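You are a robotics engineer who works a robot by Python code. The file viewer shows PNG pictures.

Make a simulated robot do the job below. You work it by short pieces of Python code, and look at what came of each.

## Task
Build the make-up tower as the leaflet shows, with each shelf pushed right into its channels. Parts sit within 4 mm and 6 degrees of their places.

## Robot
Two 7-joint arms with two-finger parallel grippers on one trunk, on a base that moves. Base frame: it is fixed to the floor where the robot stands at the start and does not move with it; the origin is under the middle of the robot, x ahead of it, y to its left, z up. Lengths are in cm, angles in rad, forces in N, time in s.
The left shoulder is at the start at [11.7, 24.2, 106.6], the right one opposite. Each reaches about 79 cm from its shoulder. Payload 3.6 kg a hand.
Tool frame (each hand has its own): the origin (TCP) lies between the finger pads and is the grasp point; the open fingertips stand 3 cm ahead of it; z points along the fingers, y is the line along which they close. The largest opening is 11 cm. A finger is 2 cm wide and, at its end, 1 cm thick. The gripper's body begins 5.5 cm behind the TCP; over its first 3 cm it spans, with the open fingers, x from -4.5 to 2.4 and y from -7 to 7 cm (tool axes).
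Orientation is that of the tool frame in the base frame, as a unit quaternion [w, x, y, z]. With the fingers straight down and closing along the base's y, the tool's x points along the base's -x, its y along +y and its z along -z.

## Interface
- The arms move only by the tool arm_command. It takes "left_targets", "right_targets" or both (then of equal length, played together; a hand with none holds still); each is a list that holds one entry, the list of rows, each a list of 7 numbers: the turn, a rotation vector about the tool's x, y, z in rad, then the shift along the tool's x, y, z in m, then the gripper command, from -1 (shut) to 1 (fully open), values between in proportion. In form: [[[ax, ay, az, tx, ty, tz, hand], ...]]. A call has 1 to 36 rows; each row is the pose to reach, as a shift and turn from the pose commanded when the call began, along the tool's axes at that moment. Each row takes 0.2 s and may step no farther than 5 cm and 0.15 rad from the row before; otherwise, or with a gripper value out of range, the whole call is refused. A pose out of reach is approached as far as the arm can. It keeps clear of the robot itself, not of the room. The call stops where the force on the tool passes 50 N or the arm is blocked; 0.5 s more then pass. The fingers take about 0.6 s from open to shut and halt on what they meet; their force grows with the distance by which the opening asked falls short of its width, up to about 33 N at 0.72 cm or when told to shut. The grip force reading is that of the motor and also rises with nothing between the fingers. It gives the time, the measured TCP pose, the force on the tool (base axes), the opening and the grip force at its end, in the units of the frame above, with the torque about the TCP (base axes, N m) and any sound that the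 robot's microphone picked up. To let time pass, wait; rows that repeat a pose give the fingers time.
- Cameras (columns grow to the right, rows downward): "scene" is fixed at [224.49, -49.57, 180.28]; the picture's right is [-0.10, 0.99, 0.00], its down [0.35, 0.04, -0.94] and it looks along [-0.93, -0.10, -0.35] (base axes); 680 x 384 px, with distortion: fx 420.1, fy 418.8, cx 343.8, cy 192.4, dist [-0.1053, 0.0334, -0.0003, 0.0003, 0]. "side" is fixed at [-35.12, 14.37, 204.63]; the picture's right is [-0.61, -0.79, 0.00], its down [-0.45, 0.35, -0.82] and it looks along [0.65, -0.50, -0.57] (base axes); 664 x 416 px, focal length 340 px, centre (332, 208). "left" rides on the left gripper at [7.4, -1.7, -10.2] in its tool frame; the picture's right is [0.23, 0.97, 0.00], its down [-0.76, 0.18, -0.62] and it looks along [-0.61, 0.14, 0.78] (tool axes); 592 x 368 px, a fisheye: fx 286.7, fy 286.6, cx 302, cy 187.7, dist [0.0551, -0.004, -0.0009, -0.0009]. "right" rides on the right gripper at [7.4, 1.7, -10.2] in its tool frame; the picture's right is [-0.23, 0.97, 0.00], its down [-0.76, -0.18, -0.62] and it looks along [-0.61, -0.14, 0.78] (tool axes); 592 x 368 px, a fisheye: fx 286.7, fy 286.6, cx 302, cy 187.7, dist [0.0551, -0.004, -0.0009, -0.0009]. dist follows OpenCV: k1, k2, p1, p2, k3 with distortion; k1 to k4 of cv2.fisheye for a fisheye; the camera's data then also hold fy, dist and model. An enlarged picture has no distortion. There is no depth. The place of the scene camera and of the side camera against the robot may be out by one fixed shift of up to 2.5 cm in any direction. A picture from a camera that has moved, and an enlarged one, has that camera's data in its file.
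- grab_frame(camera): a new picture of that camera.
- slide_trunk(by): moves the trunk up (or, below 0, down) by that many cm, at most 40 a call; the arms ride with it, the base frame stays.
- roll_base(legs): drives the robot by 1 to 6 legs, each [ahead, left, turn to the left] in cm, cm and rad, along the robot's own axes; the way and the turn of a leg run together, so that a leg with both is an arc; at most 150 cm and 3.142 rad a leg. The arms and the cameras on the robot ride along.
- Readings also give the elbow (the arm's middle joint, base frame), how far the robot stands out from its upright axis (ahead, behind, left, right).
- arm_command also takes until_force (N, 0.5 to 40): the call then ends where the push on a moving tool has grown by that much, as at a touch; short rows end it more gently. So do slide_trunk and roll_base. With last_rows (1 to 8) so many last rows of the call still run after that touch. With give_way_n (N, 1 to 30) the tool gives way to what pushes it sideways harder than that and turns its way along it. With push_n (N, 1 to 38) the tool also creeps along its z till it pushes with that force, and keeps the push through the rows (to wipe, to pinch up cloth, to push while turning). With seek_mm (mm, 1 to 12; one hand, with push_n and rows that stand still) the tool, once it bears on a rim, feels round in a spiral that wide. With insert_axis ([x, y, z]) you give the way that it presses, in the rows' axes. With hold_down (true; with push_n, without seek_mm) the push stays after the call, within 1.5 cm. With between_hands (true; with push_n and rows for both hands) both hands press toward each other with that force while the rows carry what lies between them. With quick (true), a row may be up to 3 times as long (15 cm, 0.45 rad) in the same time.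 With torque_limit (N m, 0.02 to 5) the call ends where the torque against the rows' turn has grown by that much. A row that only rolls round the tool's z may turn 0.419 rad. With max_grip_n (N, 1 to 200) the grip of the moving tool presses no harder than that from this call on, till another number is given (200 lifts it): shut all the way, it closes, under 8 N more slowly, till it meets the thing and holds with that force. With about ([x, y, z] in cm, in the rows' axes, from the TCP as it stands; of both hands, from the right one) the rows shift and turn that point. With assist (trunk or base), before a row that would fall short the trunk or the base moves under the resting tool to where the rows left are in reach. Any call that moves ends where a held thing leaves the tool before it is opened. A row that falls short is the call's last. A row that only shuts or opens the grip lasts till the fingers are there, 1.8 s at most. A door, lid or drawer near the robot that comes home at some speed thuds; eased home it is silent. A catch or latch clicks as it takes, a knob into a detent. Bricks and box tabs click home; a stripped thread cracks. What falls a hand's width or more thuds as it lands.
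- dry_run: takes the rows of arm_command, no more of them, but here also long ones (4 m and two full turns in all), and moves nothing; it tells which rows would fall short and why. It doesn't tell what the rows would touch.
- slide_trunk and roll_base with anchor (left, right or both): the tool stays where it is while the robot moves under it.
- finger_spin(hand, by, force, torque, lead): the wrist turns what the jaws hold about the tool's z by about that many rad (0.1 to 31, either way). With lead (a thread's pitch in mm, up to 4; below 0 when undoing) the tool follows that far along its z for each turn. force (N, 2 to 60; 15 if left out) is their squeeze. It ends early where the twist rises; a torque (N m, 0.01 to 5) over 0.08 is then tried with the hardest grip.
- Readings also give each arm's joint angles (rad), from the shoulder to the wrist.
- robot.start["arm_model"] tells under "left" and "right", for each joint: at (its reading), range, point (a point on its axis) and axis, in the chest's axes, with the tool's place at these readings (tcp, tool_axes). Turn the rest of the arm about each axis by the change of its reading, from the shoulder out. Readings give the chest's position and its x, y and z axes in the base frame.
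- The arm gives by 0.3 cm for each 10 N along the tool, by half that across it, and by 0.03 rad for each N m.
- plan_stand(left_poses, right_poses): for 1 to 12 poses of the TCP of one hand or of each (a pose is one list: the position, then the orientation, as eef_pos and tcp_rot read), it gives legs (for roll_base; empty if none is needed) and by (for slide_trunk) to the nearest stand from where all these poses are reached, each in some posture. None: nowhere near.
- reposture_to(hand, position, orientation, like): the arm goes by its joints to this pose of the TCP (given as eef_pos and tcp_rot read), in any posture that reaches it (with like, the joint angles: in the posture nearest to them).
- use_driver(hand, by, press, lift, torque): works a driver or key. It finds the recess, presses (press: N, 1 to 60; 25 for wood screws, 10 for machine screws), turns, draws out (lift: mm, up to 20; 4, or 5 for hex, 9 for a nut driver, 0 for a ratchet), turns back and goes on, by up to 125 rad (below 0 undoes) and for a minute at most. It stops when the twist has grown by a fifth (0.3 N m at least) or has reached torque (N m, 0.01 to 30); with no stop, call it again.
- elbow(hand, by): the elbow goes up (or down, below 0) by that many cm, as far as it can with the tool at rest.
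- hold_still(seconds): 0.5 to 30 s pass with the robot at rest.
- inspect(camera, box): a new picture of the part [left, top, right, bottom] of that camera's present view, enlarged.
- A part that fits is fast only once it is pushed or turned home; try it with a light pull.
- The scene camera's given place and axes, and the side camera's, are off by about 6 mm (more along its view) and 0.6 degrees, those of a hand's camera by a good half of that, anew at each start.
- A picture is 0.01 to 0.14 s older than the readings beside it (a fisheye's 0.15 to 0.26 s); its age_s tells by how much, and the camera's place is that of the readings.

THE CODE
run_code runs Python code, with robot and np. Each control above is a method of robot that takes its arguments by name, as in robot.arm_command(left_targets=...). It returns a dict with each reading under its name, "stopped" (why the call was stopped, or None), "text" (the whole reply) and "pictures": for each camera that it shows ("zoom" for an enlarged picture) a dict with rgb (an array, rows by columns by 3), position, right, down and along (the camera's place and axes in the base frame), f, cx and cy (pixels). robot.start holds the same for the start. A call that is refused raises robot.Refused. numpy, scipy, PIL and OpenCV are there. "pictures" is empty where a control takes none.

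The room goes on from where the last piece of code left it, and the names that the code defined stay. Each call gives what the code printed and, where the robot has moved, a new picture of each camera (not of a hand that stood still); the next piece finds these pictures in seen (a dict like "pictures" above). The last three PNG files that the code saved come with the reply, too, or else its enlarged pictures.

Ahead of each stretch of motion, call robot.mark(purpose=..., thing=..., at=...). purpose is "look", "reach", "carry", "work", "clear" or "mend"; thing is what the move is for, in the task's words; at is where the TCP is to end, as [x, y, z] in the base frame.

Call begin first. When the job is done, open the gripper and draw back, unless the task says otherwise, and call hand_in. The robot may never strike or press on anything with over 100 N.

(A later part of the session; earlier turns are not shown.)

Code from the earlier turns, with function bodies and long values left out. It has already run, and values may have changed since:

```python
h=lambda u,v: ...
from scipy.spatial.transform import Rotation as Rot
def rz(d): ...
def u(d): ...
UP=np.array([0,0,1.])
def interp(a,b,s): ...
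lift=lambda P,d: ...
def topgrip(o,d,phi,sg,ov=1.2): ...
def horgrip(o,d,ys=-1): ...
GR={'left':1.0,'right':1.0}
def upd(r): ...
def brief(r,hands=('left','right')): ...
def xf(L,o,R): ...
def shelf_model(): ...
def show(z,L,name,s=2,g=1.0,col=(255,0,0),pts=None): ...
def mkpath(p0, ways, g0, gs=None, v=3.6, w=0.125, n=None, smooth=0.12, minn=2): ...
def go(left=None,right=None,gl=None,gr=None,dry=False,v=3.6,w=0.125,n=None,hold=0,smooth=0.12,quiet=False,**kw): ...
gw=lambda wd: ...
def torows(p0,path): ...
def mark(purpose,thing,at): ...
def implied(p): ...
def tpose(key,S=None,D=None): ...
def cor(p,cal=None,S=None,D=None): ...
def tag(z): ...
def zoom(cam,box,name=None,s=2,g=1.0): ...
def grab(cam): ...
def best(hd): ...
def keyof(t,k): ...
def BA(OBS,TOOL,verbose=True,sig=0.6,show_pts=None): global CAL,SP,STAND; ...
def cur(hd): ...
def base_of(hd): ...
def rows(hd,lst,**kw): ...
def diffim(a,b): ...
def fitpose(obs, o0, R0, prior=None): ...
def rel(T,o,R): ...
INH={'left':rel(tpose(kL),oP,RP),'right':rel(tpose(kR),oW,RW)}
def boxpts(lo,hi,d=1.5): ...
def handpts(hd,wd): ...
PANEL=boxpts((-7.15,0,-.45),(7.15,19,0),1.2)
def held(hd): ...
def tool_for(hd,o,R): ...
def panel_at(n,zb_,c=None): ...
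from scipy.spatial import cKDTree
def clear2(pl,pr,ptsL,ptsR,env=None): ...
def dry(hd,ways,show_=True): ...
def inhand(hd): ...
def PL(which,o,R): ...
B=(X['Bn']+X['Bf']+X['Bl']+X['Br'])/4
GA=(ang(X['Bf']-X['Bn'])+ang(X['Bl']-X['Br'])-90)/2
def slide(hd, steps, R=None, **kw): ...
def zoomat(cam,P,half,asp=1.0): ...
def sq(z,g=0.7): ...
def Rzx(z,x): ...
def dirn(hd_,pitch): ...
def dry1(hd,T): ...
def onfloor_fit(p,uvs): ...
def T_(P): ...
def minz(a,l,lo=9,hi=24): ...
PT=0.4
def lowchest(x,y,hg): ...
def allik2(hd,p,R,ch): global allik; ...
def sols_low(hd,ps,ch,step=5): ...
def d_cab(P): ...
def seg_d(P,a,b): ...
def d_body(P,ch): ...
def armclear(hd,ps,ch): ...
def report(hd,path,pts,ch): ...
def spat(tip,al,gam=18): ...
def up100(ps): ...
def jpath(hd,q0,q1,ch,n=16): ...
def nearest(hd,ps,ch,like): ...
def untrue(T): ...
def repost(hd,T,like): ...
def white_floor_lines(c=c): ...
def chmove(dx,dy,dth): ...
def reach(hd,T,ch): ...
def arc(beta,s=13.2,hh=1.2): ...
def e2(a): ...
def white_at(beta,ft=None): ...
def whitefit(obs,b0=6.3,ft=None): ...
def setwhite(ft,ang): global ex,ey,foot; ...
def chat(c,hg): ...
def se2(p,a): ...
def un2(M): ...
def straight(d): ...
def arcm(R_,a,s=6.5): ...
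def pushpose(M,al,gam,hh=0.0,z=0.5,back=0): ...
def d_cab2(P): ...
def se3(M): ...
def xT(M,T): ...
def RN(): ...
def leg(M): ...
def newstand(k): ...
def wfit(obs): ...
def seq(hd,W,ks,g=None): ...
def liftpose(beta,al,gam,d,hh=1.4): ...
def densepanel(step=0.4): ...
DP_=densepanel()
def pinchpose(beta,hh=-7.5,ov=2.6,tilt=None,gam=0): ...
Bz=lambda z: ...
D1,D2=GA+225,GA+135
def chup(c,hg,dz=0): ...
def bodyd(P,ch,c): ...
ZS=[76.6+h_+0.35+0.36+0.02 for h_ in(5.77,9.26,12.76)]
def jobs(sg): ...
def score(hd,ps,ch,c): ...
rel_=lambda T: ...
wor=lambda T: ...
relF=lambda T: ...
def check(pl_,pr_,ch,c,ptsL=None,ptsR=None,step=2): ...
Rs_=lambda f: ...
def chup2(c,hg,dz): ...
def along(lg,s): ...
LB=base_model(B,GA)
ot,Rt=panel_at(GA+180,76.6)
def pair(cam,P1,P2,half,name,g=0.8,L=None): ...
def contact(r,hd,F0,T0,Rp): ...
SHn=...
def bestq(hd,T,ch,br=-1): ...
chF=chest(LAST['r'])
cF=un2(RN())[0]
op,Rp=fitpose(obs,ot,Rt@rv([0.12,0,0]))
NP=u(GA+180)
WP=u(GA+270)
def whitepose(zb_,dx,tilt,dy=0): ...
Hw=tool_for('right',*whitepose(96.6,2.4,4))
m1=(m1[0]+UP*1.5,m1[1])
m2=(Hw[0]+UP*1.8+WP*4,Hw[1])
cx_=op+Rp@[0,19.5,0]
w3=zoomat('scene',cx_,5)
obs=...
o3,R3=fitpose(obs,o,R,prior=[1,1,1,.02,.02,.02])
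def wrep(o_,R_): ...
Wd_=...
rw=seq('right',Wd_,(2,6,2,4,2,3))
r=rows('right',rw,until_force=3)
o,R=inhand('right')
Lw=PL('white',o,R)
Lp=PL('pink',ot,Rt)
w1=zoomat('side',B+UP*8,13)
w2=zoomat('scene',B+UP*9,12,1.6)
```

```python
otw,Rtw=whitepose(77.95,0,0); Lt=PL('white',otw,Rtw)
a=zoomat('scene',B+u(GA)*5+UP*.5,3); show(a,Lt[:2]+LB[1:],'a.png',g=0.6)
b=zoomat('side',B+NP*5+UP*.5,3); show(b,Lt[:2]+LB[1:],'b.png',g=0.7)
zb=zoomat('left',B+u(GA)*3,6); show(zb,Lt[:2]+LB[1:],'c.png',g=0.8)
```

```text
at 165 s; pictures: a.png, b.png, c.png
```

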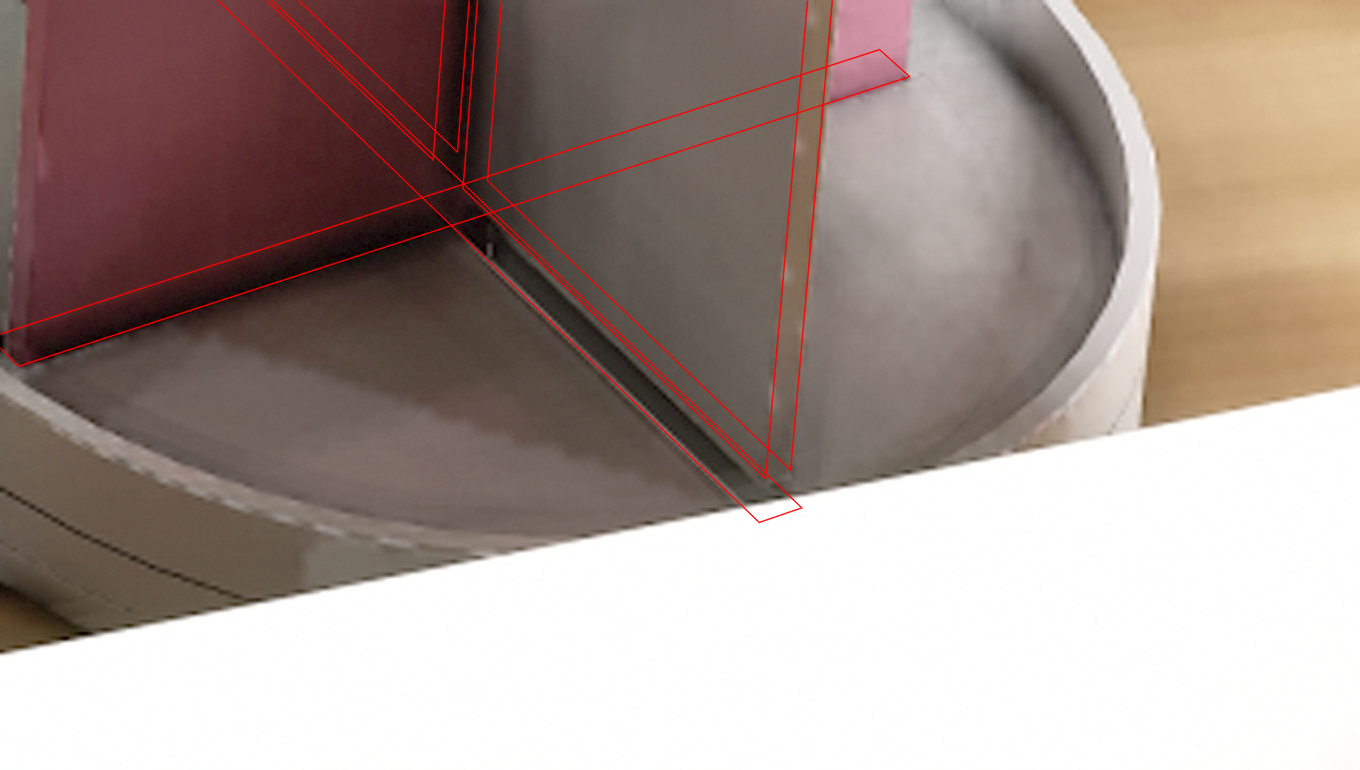

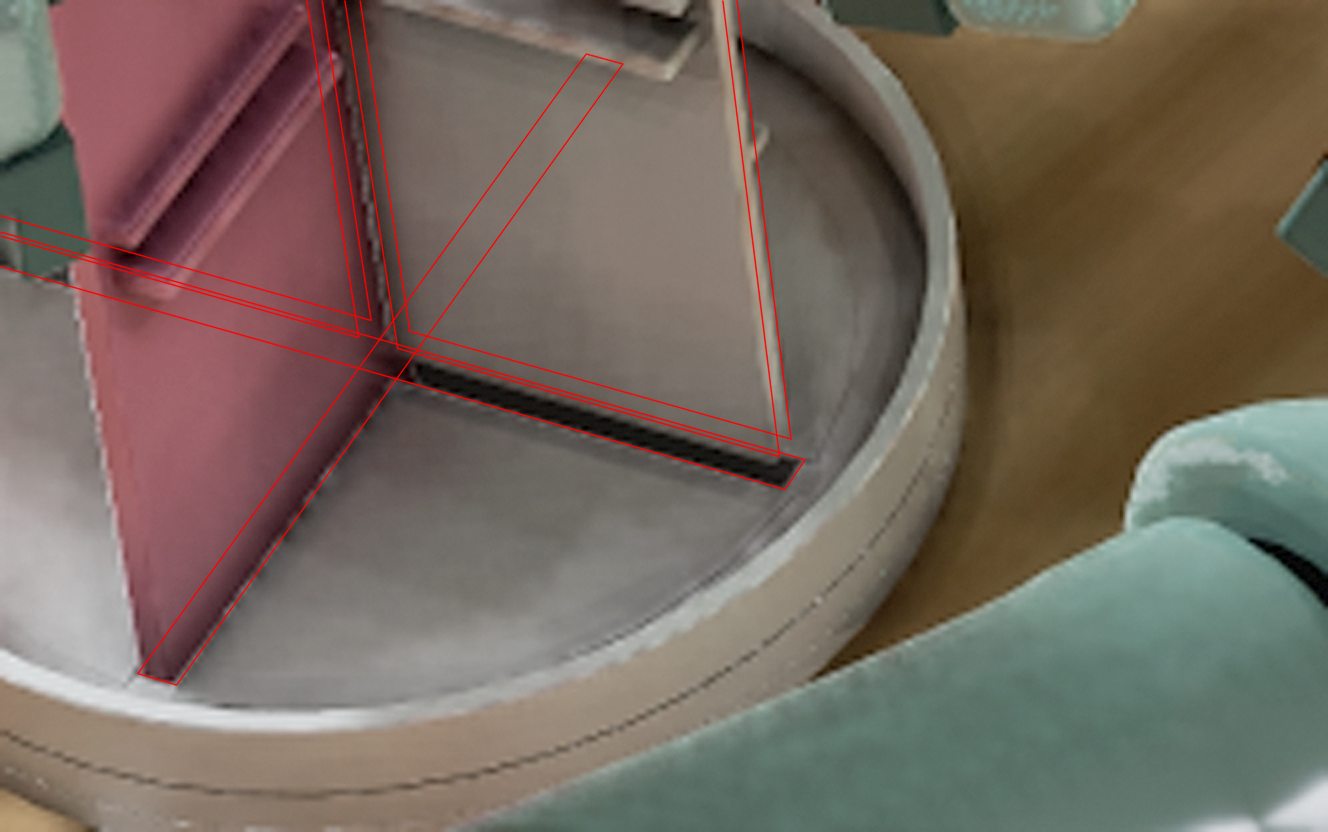

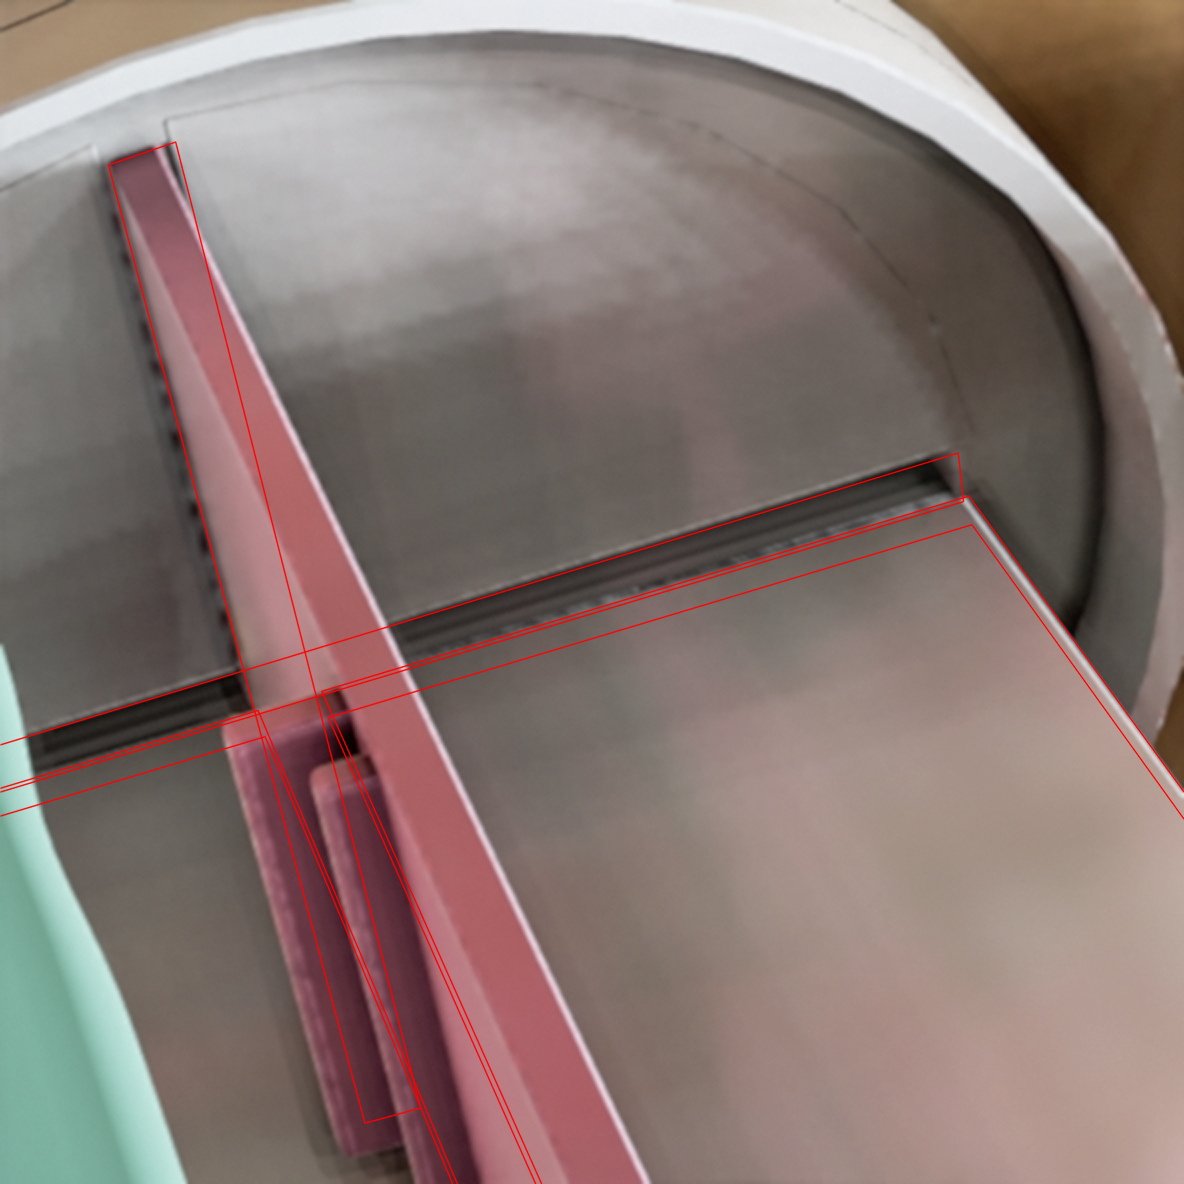

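```python
cn=0.06*WP+0.02*NP
r=slide('right',[cn-UP*d for d in(0.15,0.4,0.6,0.8,1.0,1.2,1.35,1.5,1.65)],until_force=4.5)
o,R=inhand('right'); wrep(o,R); otw,Rtw=whitepose(76.6,0,0); Lt=PL('white',otw,Rtw)
w1=zoomat('side',B+UP*8,13); show(w1,Lt+Lp,'a.png',g=0.8); w2=zoomat('scene',B+UP*9,12,1.6); show(w2,Lt+Lp,'b.png',g=1.2)
```

```text
t 167.5 stopped: stopped in row 9 (right hand): the force on the tool changed by as much as was asked; the commanded pose now lies on the row's line, as far along as the tool got
right [78.0, -38.63, 93.84] F [-0.8, 0.3, -0.2] T [0.08, -0.08, 0.03] w 0.44 g 32.9 q [1.438, -0.166, -1.595, 1.827, 0.429, -1.843, 1.995] el [72.23, -75.01, 94.94]
  > right joints allow a turn about the tool's z of: [1.745, -5.76]
  > stopped in row 9 (right hand): the force on the tool changed by as much as was asked; the commanded pose now lies on the row's line, as far along as the tool got
moved [ 0.14  0.02 -1.38]
mouth dx -0.20 dy -0.06 z 76.60 rot(w,h,n) deg [-0.06 -0.08  0.14]
at 168 s; pictures: scene, right, side, a.png, b.png
```

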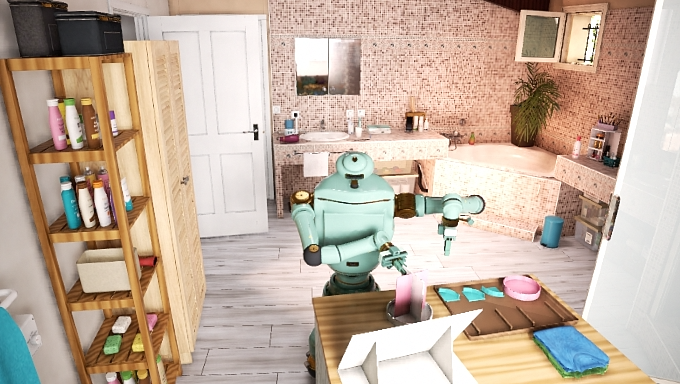

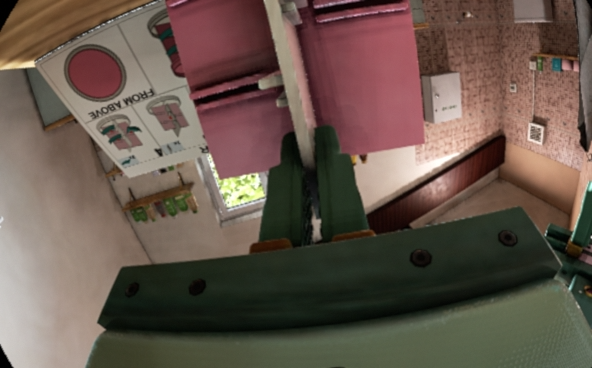

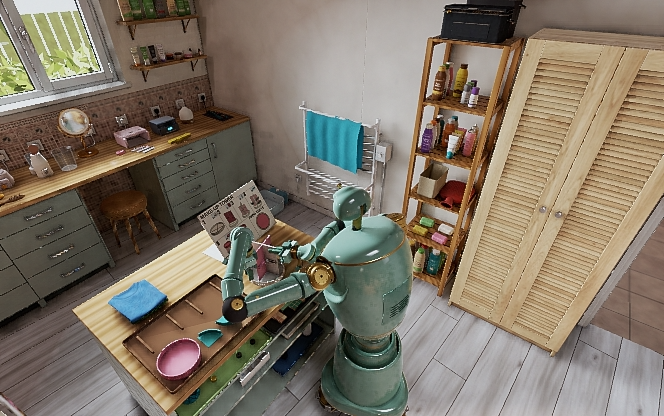

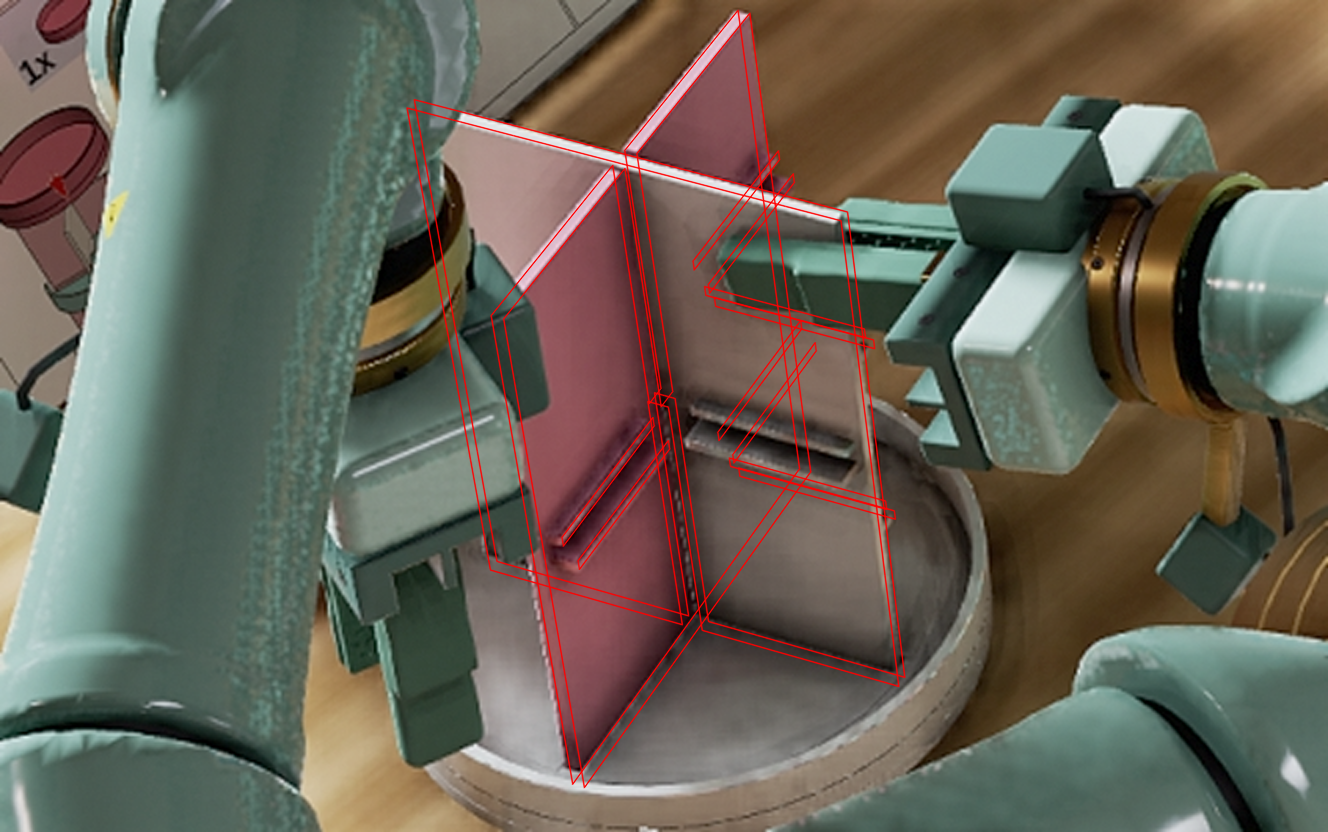

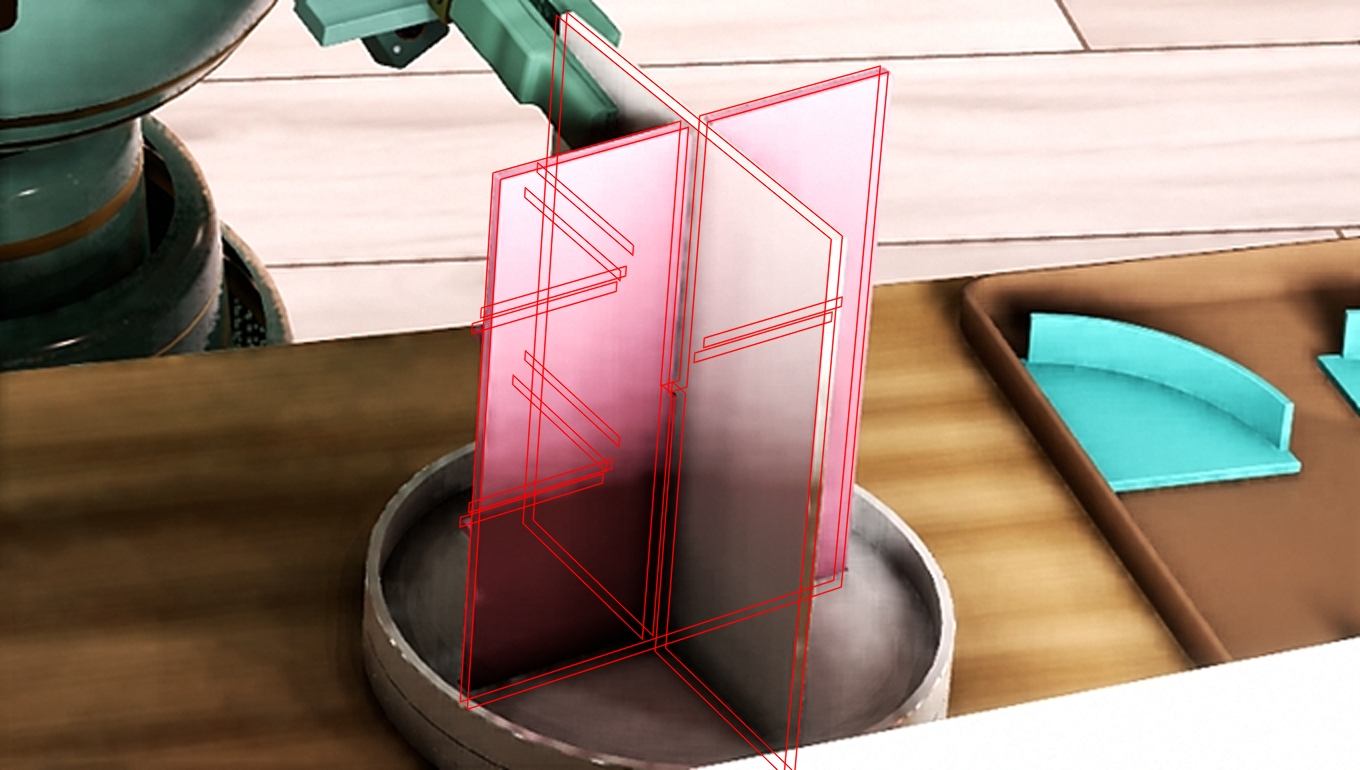

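```python
def SL(o_,d): return xf(shelf_model(),o_,rz(d))
zb=zoomat('left',SHn[1][0]+u(151.6)*4.5,6.5); show(zb,SL(*SHn[1]),'a.png',g=0.9)
wc=zoomat('scene',SHn[2][0]+u(151.6)*4,9,2.2); show(wc,SL(*SHn[1])+SL(*SHn[2])+SL(*SHn[3]),'b.png',g=1.2)
```

```text
at 168 s; pictures: a.png, b.png
```

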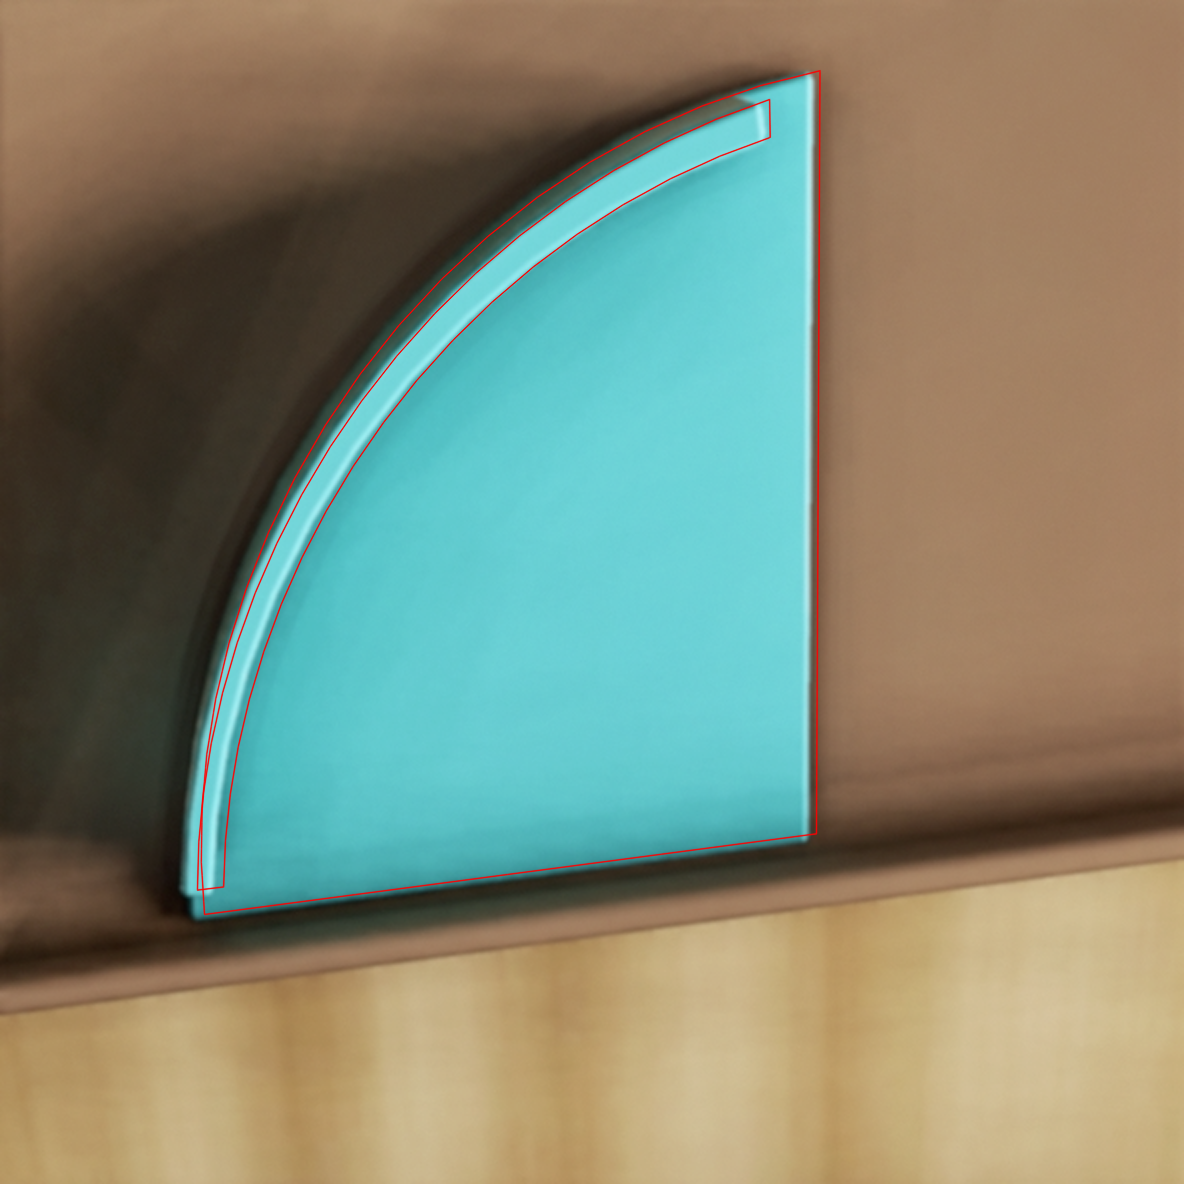

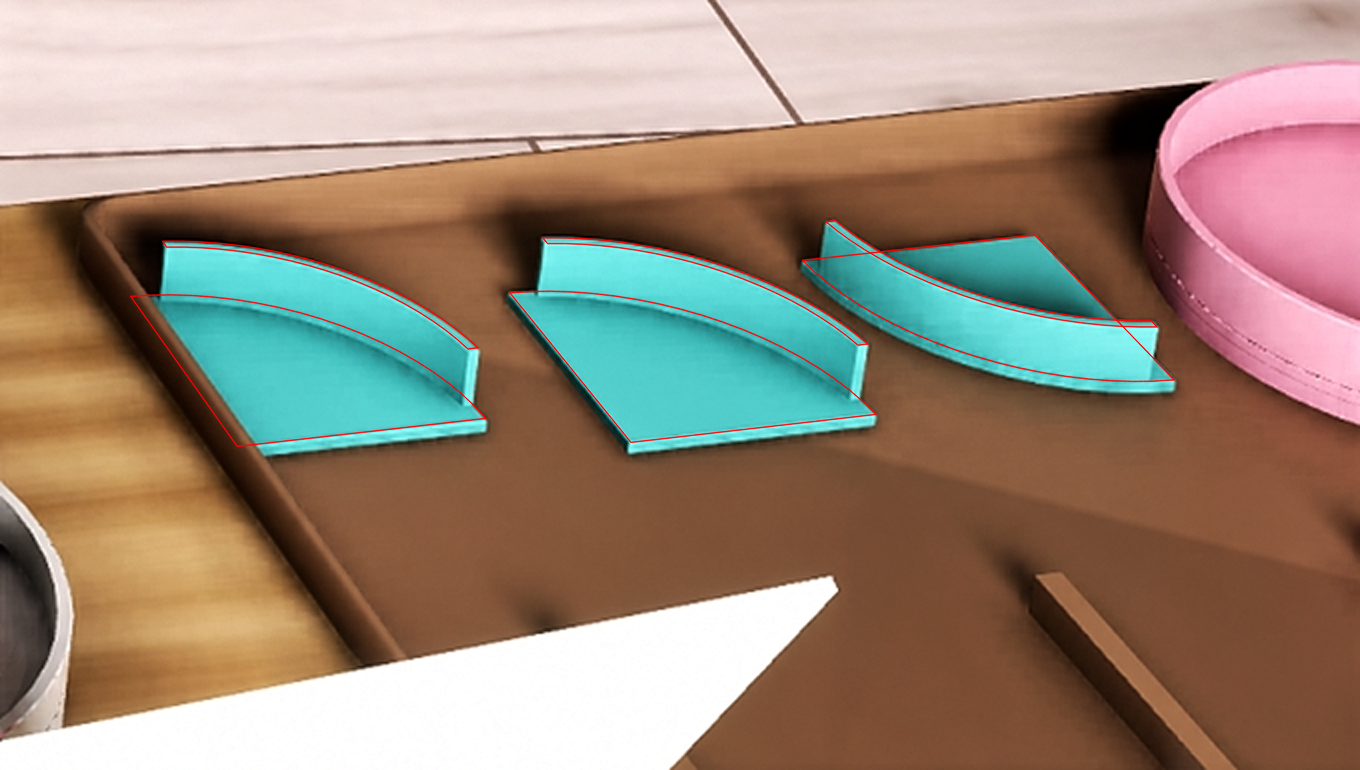

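```python
TOW=np.vstack([ot+PANEL@Rt.T,otw+PANEL@Rtw.T,ot+DP_@Rt.T,otw+DP_@Rtw.T]); tT=cKDTree(TOW)
S1o=SHn[1][0]-0.1*u(16.5)-0.05*u(106.5)
G1=topgrip(S1o,151.6,26,-1,1.35); TL=best('left'); TR=best('right')
Ho=Bz(90.5)+u(D1)*12; YS=-1; Hpre=horgrip(Ho+u(D1)*5,D1,YS)
r1=(TR[0]-5.5*TR[1][:,2],TR[1]); r2=(np.array([72.5,-51,94.5]),interp(r1,Hpre,.4)[1])
pr_=[(TR[0],TR[1],gw(3))]+mkpath(TR,[r1,r2,Hpre],gw(3),[gw(3),gw(4.4),gw(4.4)],3.6,0.125,19)
pl_=mkpath(TL,[lift(G1,4),G1],GR['left'],[gw(2.2),gw(2.2)],2.0,0.1,18)+[(G1[0],G1[1],gw(2.2)),(G1[0],G1[1],-1)]
for (p,R,g_),(p2,R2,g2) in list(zip(pr_,pl_))[::2]:
    P=p+handpts('right',(g_+1)*5.5)@R.T; print(p.round(1),'tower %.1f body %.1f zmin %.1f'%(tT.query(P)[0].min(),bodyd(P,chF,cF).min(),P[:,2].min()))
args=dict(left_targets=[torows(TL,pl_)],right_targets=[torows(TR,pr_)]); print(robot.dry_run(**args)['text'])
dry('right',[r1,r2,Hpre,horgrip(Ho,D1,YS),horgrip(Bz(ZS[0])+u(D1)*5,D1,YS),horgrip(Bz(ZS[0]),D1,YS)]);
```

```text
[ 77.8 -38.5  93.8] tower 1.1 body 5.5 zmin 85.4
[ 75.6 -39.9  94.4] tower 1.2 body 2.8 zmin 85.9
[ 73.1 -43.2  94.9] tower 2.9 body -1.3 zmin 85.5
[ 72.8 -46.5  94.7] tower 5.3 body -3.0 zmin 84.3
[ 72.6 -49.7  94.5] tower 7.9 body -2.6 zmin 83.6
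[ 73.2 -52.3  94.1] tower 10.0 body 0.7 zmin 83.2
[ 74.4 -54.4  93.3] tower 11.7 body 5.4 zmin 83.4
[ 75.5 -56.5  92.6] tower 13.8 body 10.5 zmin 84.3
[ 76.7 -58.7  91.9] tower 16.1 body 14.0 zmin 85.2
[ 77.6 -60.3  91.3] tower 18.0 body 15.8 zmin 85.4
right hand would fall short: row 4, 5, 6, 7, 8, 9, 10, 11, 12, 13, 14, 15, 16, 17, 18, 19 (row 4: the arm would meet the robot's body; short by 0.5 cm and 0.0 rad; another posture of the arm reaches the last pose; with assist the robot looks for a place from which the rows are in reach)
1 3 6 7 8 9 right right hand would fall short: row 1, 2, 3, 4, 5, 6, 7, 8 (row 1: the arm would meet the robot's body; short by 0.7 cm and 0.0 rad; another posture of the arm reaches the last pose; with assist the robot looks for a place from which the rows are in reach)
at 168 s; pictures: scene, side
```

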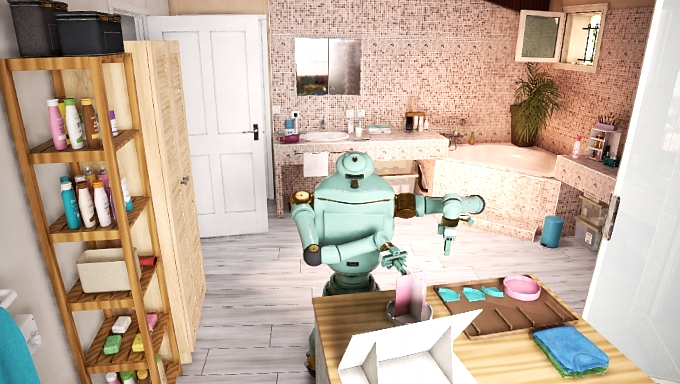

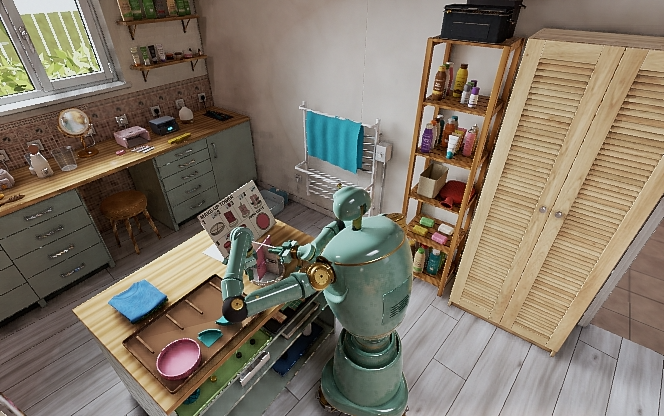

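```python
r1=(TR[0]-0.7*TR[1][:,2]+UP*4.2,TR[1]); r2=(np.array([77.5,-49.5,98.0]),interp(r1,Hpre,.42)[1])
pr_=[(TR[0],TR[1],gw(3))]+mkpath(TR,[r1,r2,Hpre],gw(3),[gw(3),gw(4.4),gw(4.4)],3.6,0.125,19,0.05)
for (p,R,g_) in pr_[:8]+pr_[8::2]:
    P=p+handpts('right',(g_+1)*5.5)@R.T; print(p.round(1),'tower %.1f body %.1f zmin %.1f'%(tT.query(P)[0].min(),bodyd(P,chF,cF).min(),P[:,2].min()))
args=dict(left_targets=[torows(TL,pl_)],right_targets=[torows(TR,pr_)]); print(robot.dry_run(**args)['text'])
dry('right',[r1,r2,Hpre,horgrip(Ho,D1,YS),horgrip(Bz(ZS[0])+u(D1)*5,D1,YS),horgrip(Bz(ZS[0]),D1,YS)]);
```

```text
[ 77.8 -38.5  93.8] tower 1.1 body 5.5 zmin 85.4
[ 77.7 -38.6  94.5] tower 1.1 body 5.2 zmin 86.1
[ 77.5 -38.8  96.3] tower 1.2 body 4.5 zmin 87.9
[ 77.3 -39.7  97.9] tower 1.1 body 3.6 zmin 89.1
[ 77.3 -41.3  98.1] tower 0.9 body 2.6 zmin 88.6
[ 77.3 -43.   98.1] tower 0.5 body 1.6 zmin 88.0
[ 77.4 -44.6  98.1] tower 1.5 body 1.0 zmin 87.5
[ 77.4 -46.3  98. ] tower 2.9 body 0.9 zmin 87.2
[ 77.5 -48.   98. ] tower 4.4 body 1.3 zmin 87.1
[ 77.5 -50.8  97.2] tower 7.2 body 3.8 zmin 86.4
[ 77.6 -53.3  95.6] tower 10.0 body 7.5 zmin 85.8
[ 77.6 -55.8  94.1] tower 12.8 body 11.9 zmin 85.9
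[ 77.6 -58.3  92.6] tower 15.7 body 14.7 zmin 85.9
[ 77.7 -60.3  91.4] tower 17.9 body 15.9 zmin 85.5
every row is in reach
1 3 6 7 8 9 right every row is in reach
at 168 s; pictures: scene, side
```

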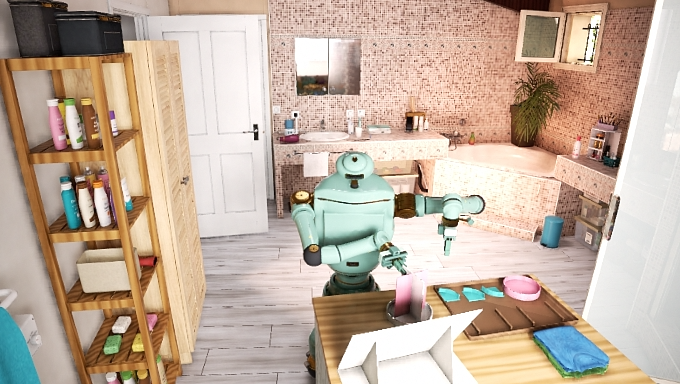

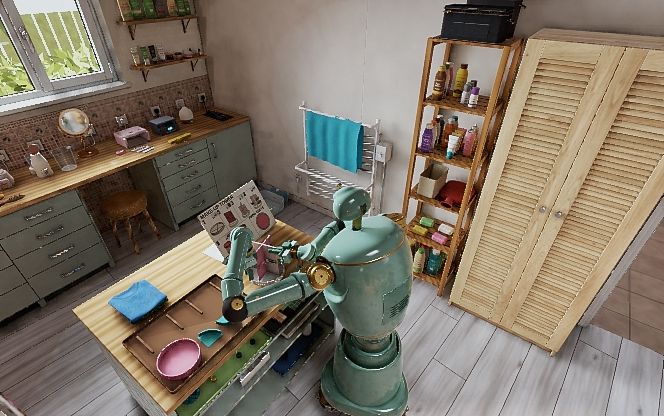

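```python
r1=(TR[0]-0.7*TR[1][:,2]+UP*5.5,TR[1]); r2=(np.array([77.7,-49.5,99.2]),interp(r1,Hpre,.42)[1])
pr_=[(TR[0],TR[1],gw(3))]+mkpath(TR,[r1,r2,Hpre],gw(3),[gw(3),gw(4.4),gw(4.4)],3.6,0.125,19,0.05)
print(min(tT.query(p+handpts('right',(g_+1)*5.5)@R.T)[0].min() for p,R,g_ in pr_))
def both(pl_,pr_,run=True,**kw):
    args={}
    if pl_: args['left_targets']=[torows(best('left'),pl_)]
    if pr_: args['right_targets']=[torows(best('right'),pr_)]
    t_=robot.dry_run(**args)['text']; print(t_)
    if 'every row' not in t_ or not run: return None
    r=upd(robot.arm_command(**args,**kw))
    for hd,pp in(('left',pl_),('right',pr_)):
        if pp:
            GR[hd]=pp[-1][2]; T=best(hd); print(hd,'err',T[0]-pp[-1][0],np.degrees(Rot.from_matrix(T[1]@pp[-1][1].T).as_rotvec()))
    brief(r,tuple(hd for hd,pp in(('left',pl_),('right',pr_)) if pp)); return r
mark('reach','shelf',G1[0]); r=both(pl_,pr_)
zb=zoomat('left',S1o+u(151.6)*4.5,6.5); show(zb,SL(S1o,151.6),'a.png',g=0.9)
w2=zoomat('scene',B+UP*9,12,1.6); show(w2,Lt+Lp,'b.png',g=1.2)
zr=zoomat('right',Bz(87),12); show(zr,Lt+Lp,'c.png',g=0.8)
```

```text
1.0992942859643013
every row is in reach
left err [-0.07  0.09 -0.06] [-0.08 -0.15 -0.12]
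right err [-0.06 -0.11  0.05] [-0.07  0.14 -0.03]
t 172.3 stopped: None
left [66.59, -20.24, 80.23] F [-1.8, 1.2, 0.4] T [0.01, 0.06, 0.06] w 0.22 g 32.9 q [2.3, 1.58, -2.314, 2.276, 1.862, -1.618, -0.483] el [42.41, -5.87, 105.86]
right [77.64, -60.81, 91.32] F [0.7, -0.2, -0.3] T [-0.01, 0.04, -0.02] w 4.38 g 0.1 q [1.95, 0.75, -2.299, 2.196, -1.302, -0.71, 1.395] el [71.04, -103.27, 107.53]
  > left joints allow a turn about the tool's z of: [2.443, -3.491]
  > right joints allow a turn about the tool's z of: [1.745, -4.538]
at 172 s; pictures: scene, right, left, side, a.png, b.png, c.png
```

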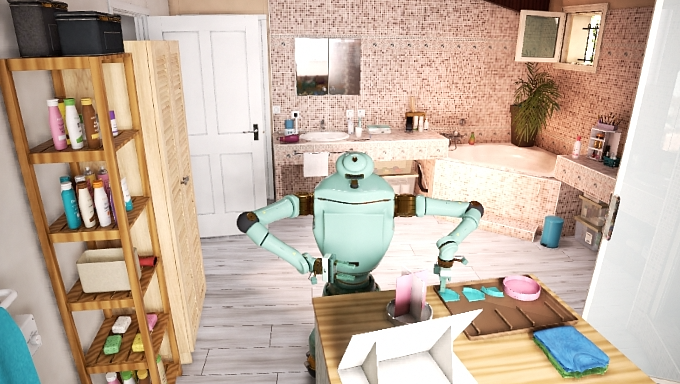

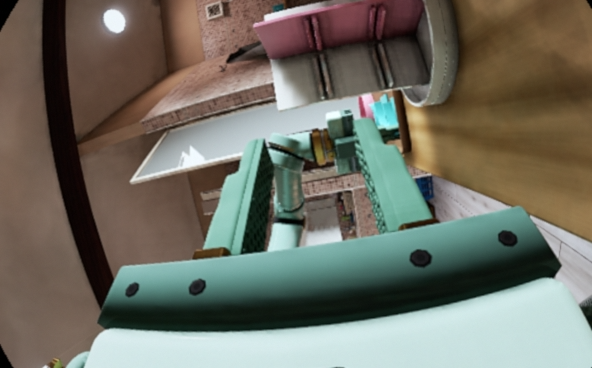

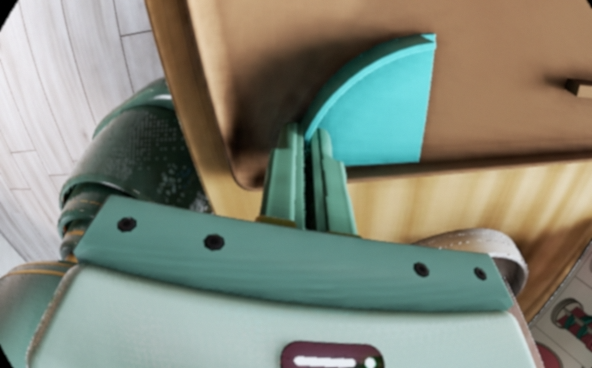

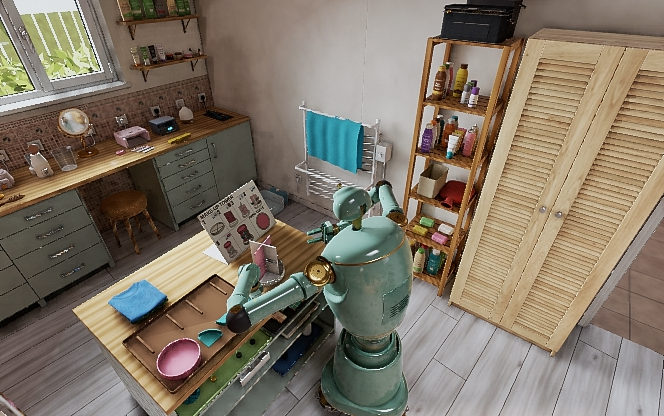

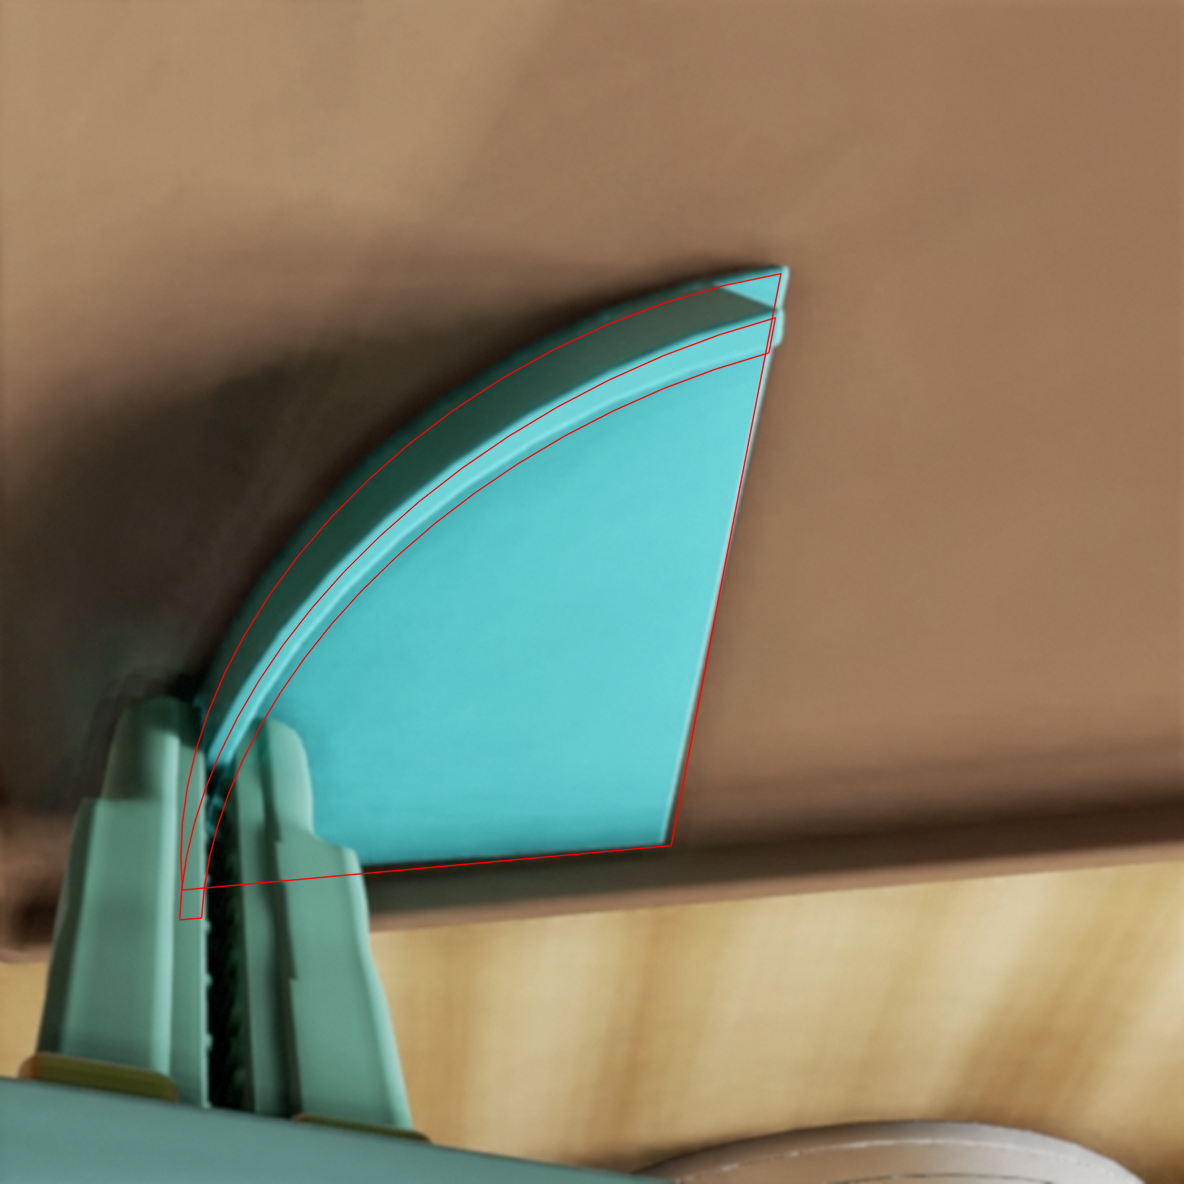

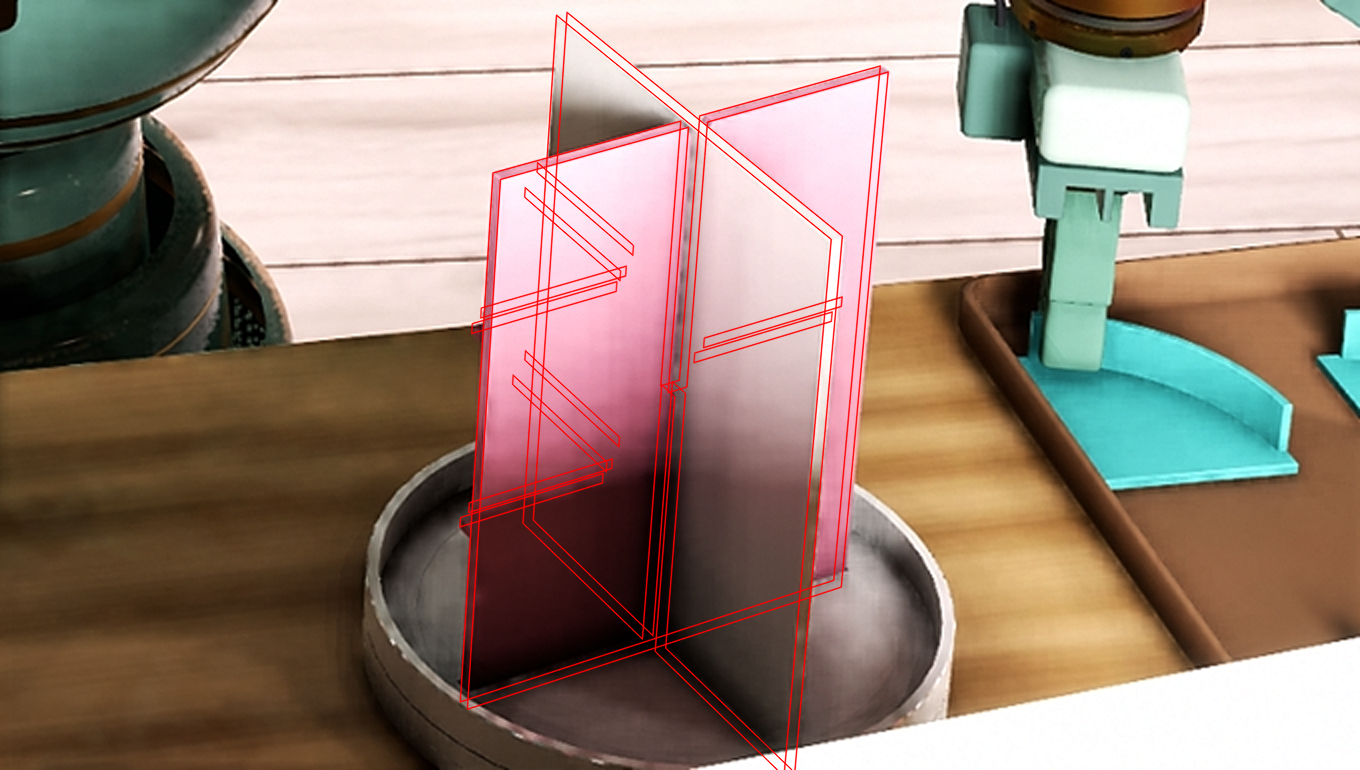

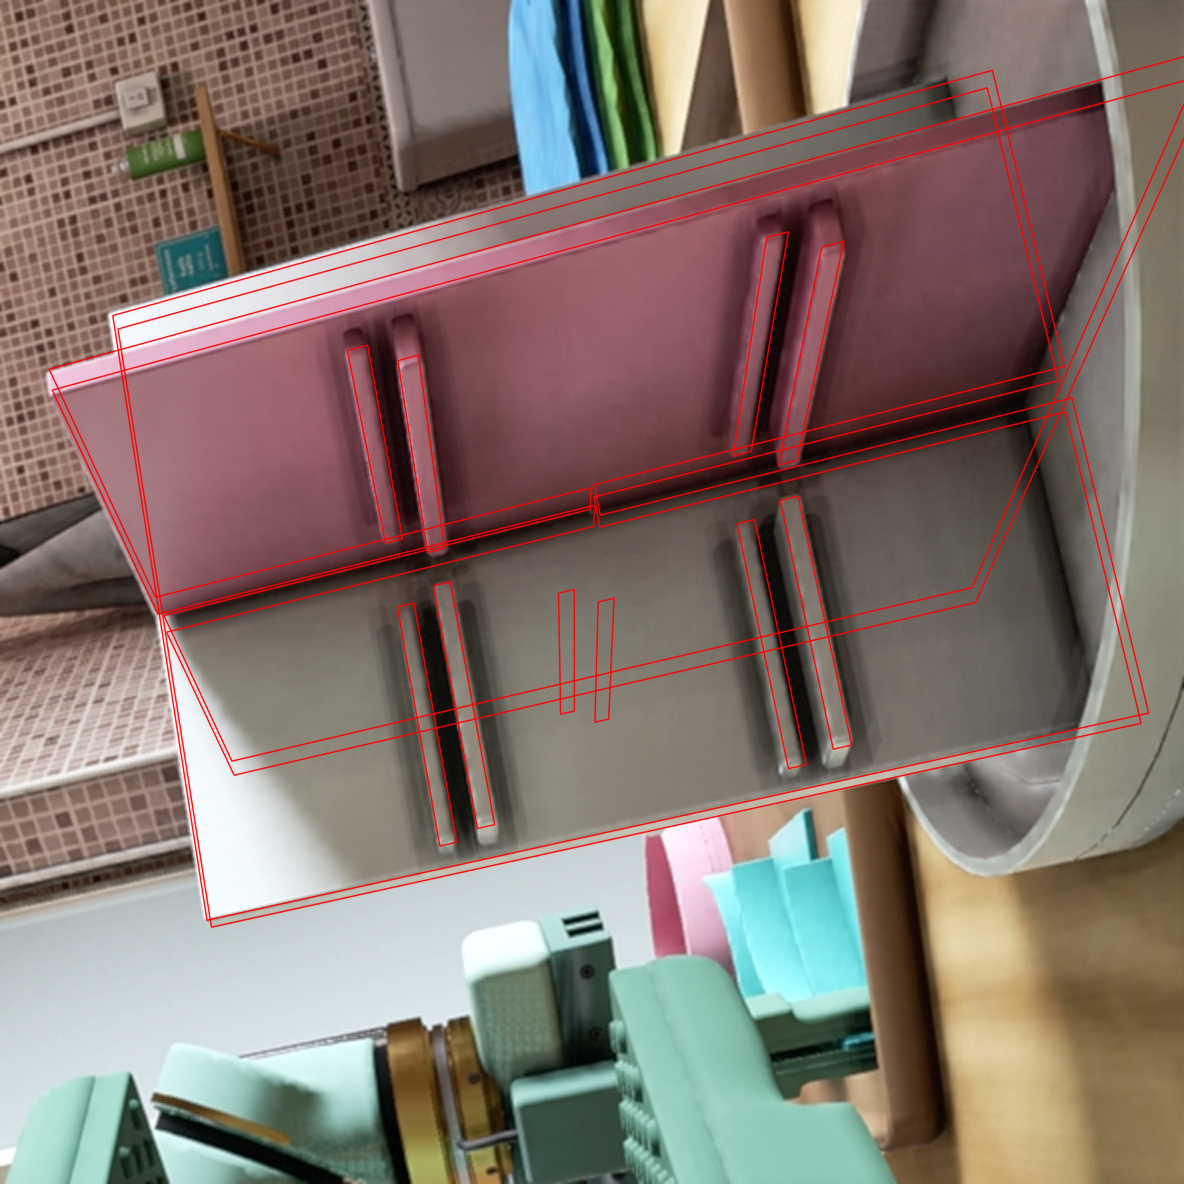

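```python
TL=best('left'); INH['left']=rel(TL,S1o,rz(151.6))
SHP=np.vstack([np.vstack(shelf_model()),shelf_model()[0]-UP*.36]); SHP=np.vstack([SHP,np.array([[r_*np.cos(a),r_*np.sin(a),0] for r_ in(2,4,6) for a in np.radians([-40,-20,0,20,40])])])
def hs(hd,wd=0.3): return np.vstack([handpts(hd,wd),INH[hd][0]+SHP@INH[hd][1].T])
THo=tool_for('left',Ho,rz(D1)); l1=lift(TL,7); l2=(np.array([65,-37,93.]),interp(TL,THo,.4)[1]); l3=(np.array([72,-49.5,94.5]),interp(TL,THo,.78)[1])
pl_=mkpath(TL,[l1,l2,l3,THo],-1,None,3.6,0.125,22); TR=best('right'); tRh=cKDTree(TR[0]+handpts('right',4.4)@TR[1].T); P0=hs('left')
for p,R,_ in pl_[::2]+pl_[-1:]: P=p+P0@R.T; print(p.round(1),'tower %.1f right %.1f body %.1f'%(tT.query(P)[0].min(),tRh.query(P)[0].min(),bodyd(P,chF,cF).min()))
both(pl_,None,run=False)
```

```text
[ 66.4 -20.2  80.9] tower 9.9 right 34.1 body 26.5
[ 66.3 -20.7  85.2] tower 9.6 right 33.7 body 26.0
[ 66.1 -23.9  88.4] tower 8.3 right 30.7 body 22.7
[ 65.7 -28.7  90.2] tower 7.6 right 26.6 body 17.7
[ 65.3 -33.5  91.8] tower 8.1 right 22.3 body 13.5
[ 65.9 -38.   93. ] tower 7.0 right 18.2 body 11.1
[ 67.8 -41.9  93.6] tower 5.6 right 14.1 body 9.6
[ 69.9 -45.8  94. ] tower 4.8 right 10.2 body 7.0
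[ 72.8 -49.3  94.3] tower 4.7 right 6.2 body 6.2
[ 77.7 -52.1  94.2] tower 5.7 right 3.7 body 9.8
[ 81.9 -54.1  93.9] tower 8.3 right 2.8 body 14.0
[ 82.4 -54.3  93.9] tower 8.6 right 3.1 body 14.5
every row is in reach
at 172 s; pictures: scene, side
```

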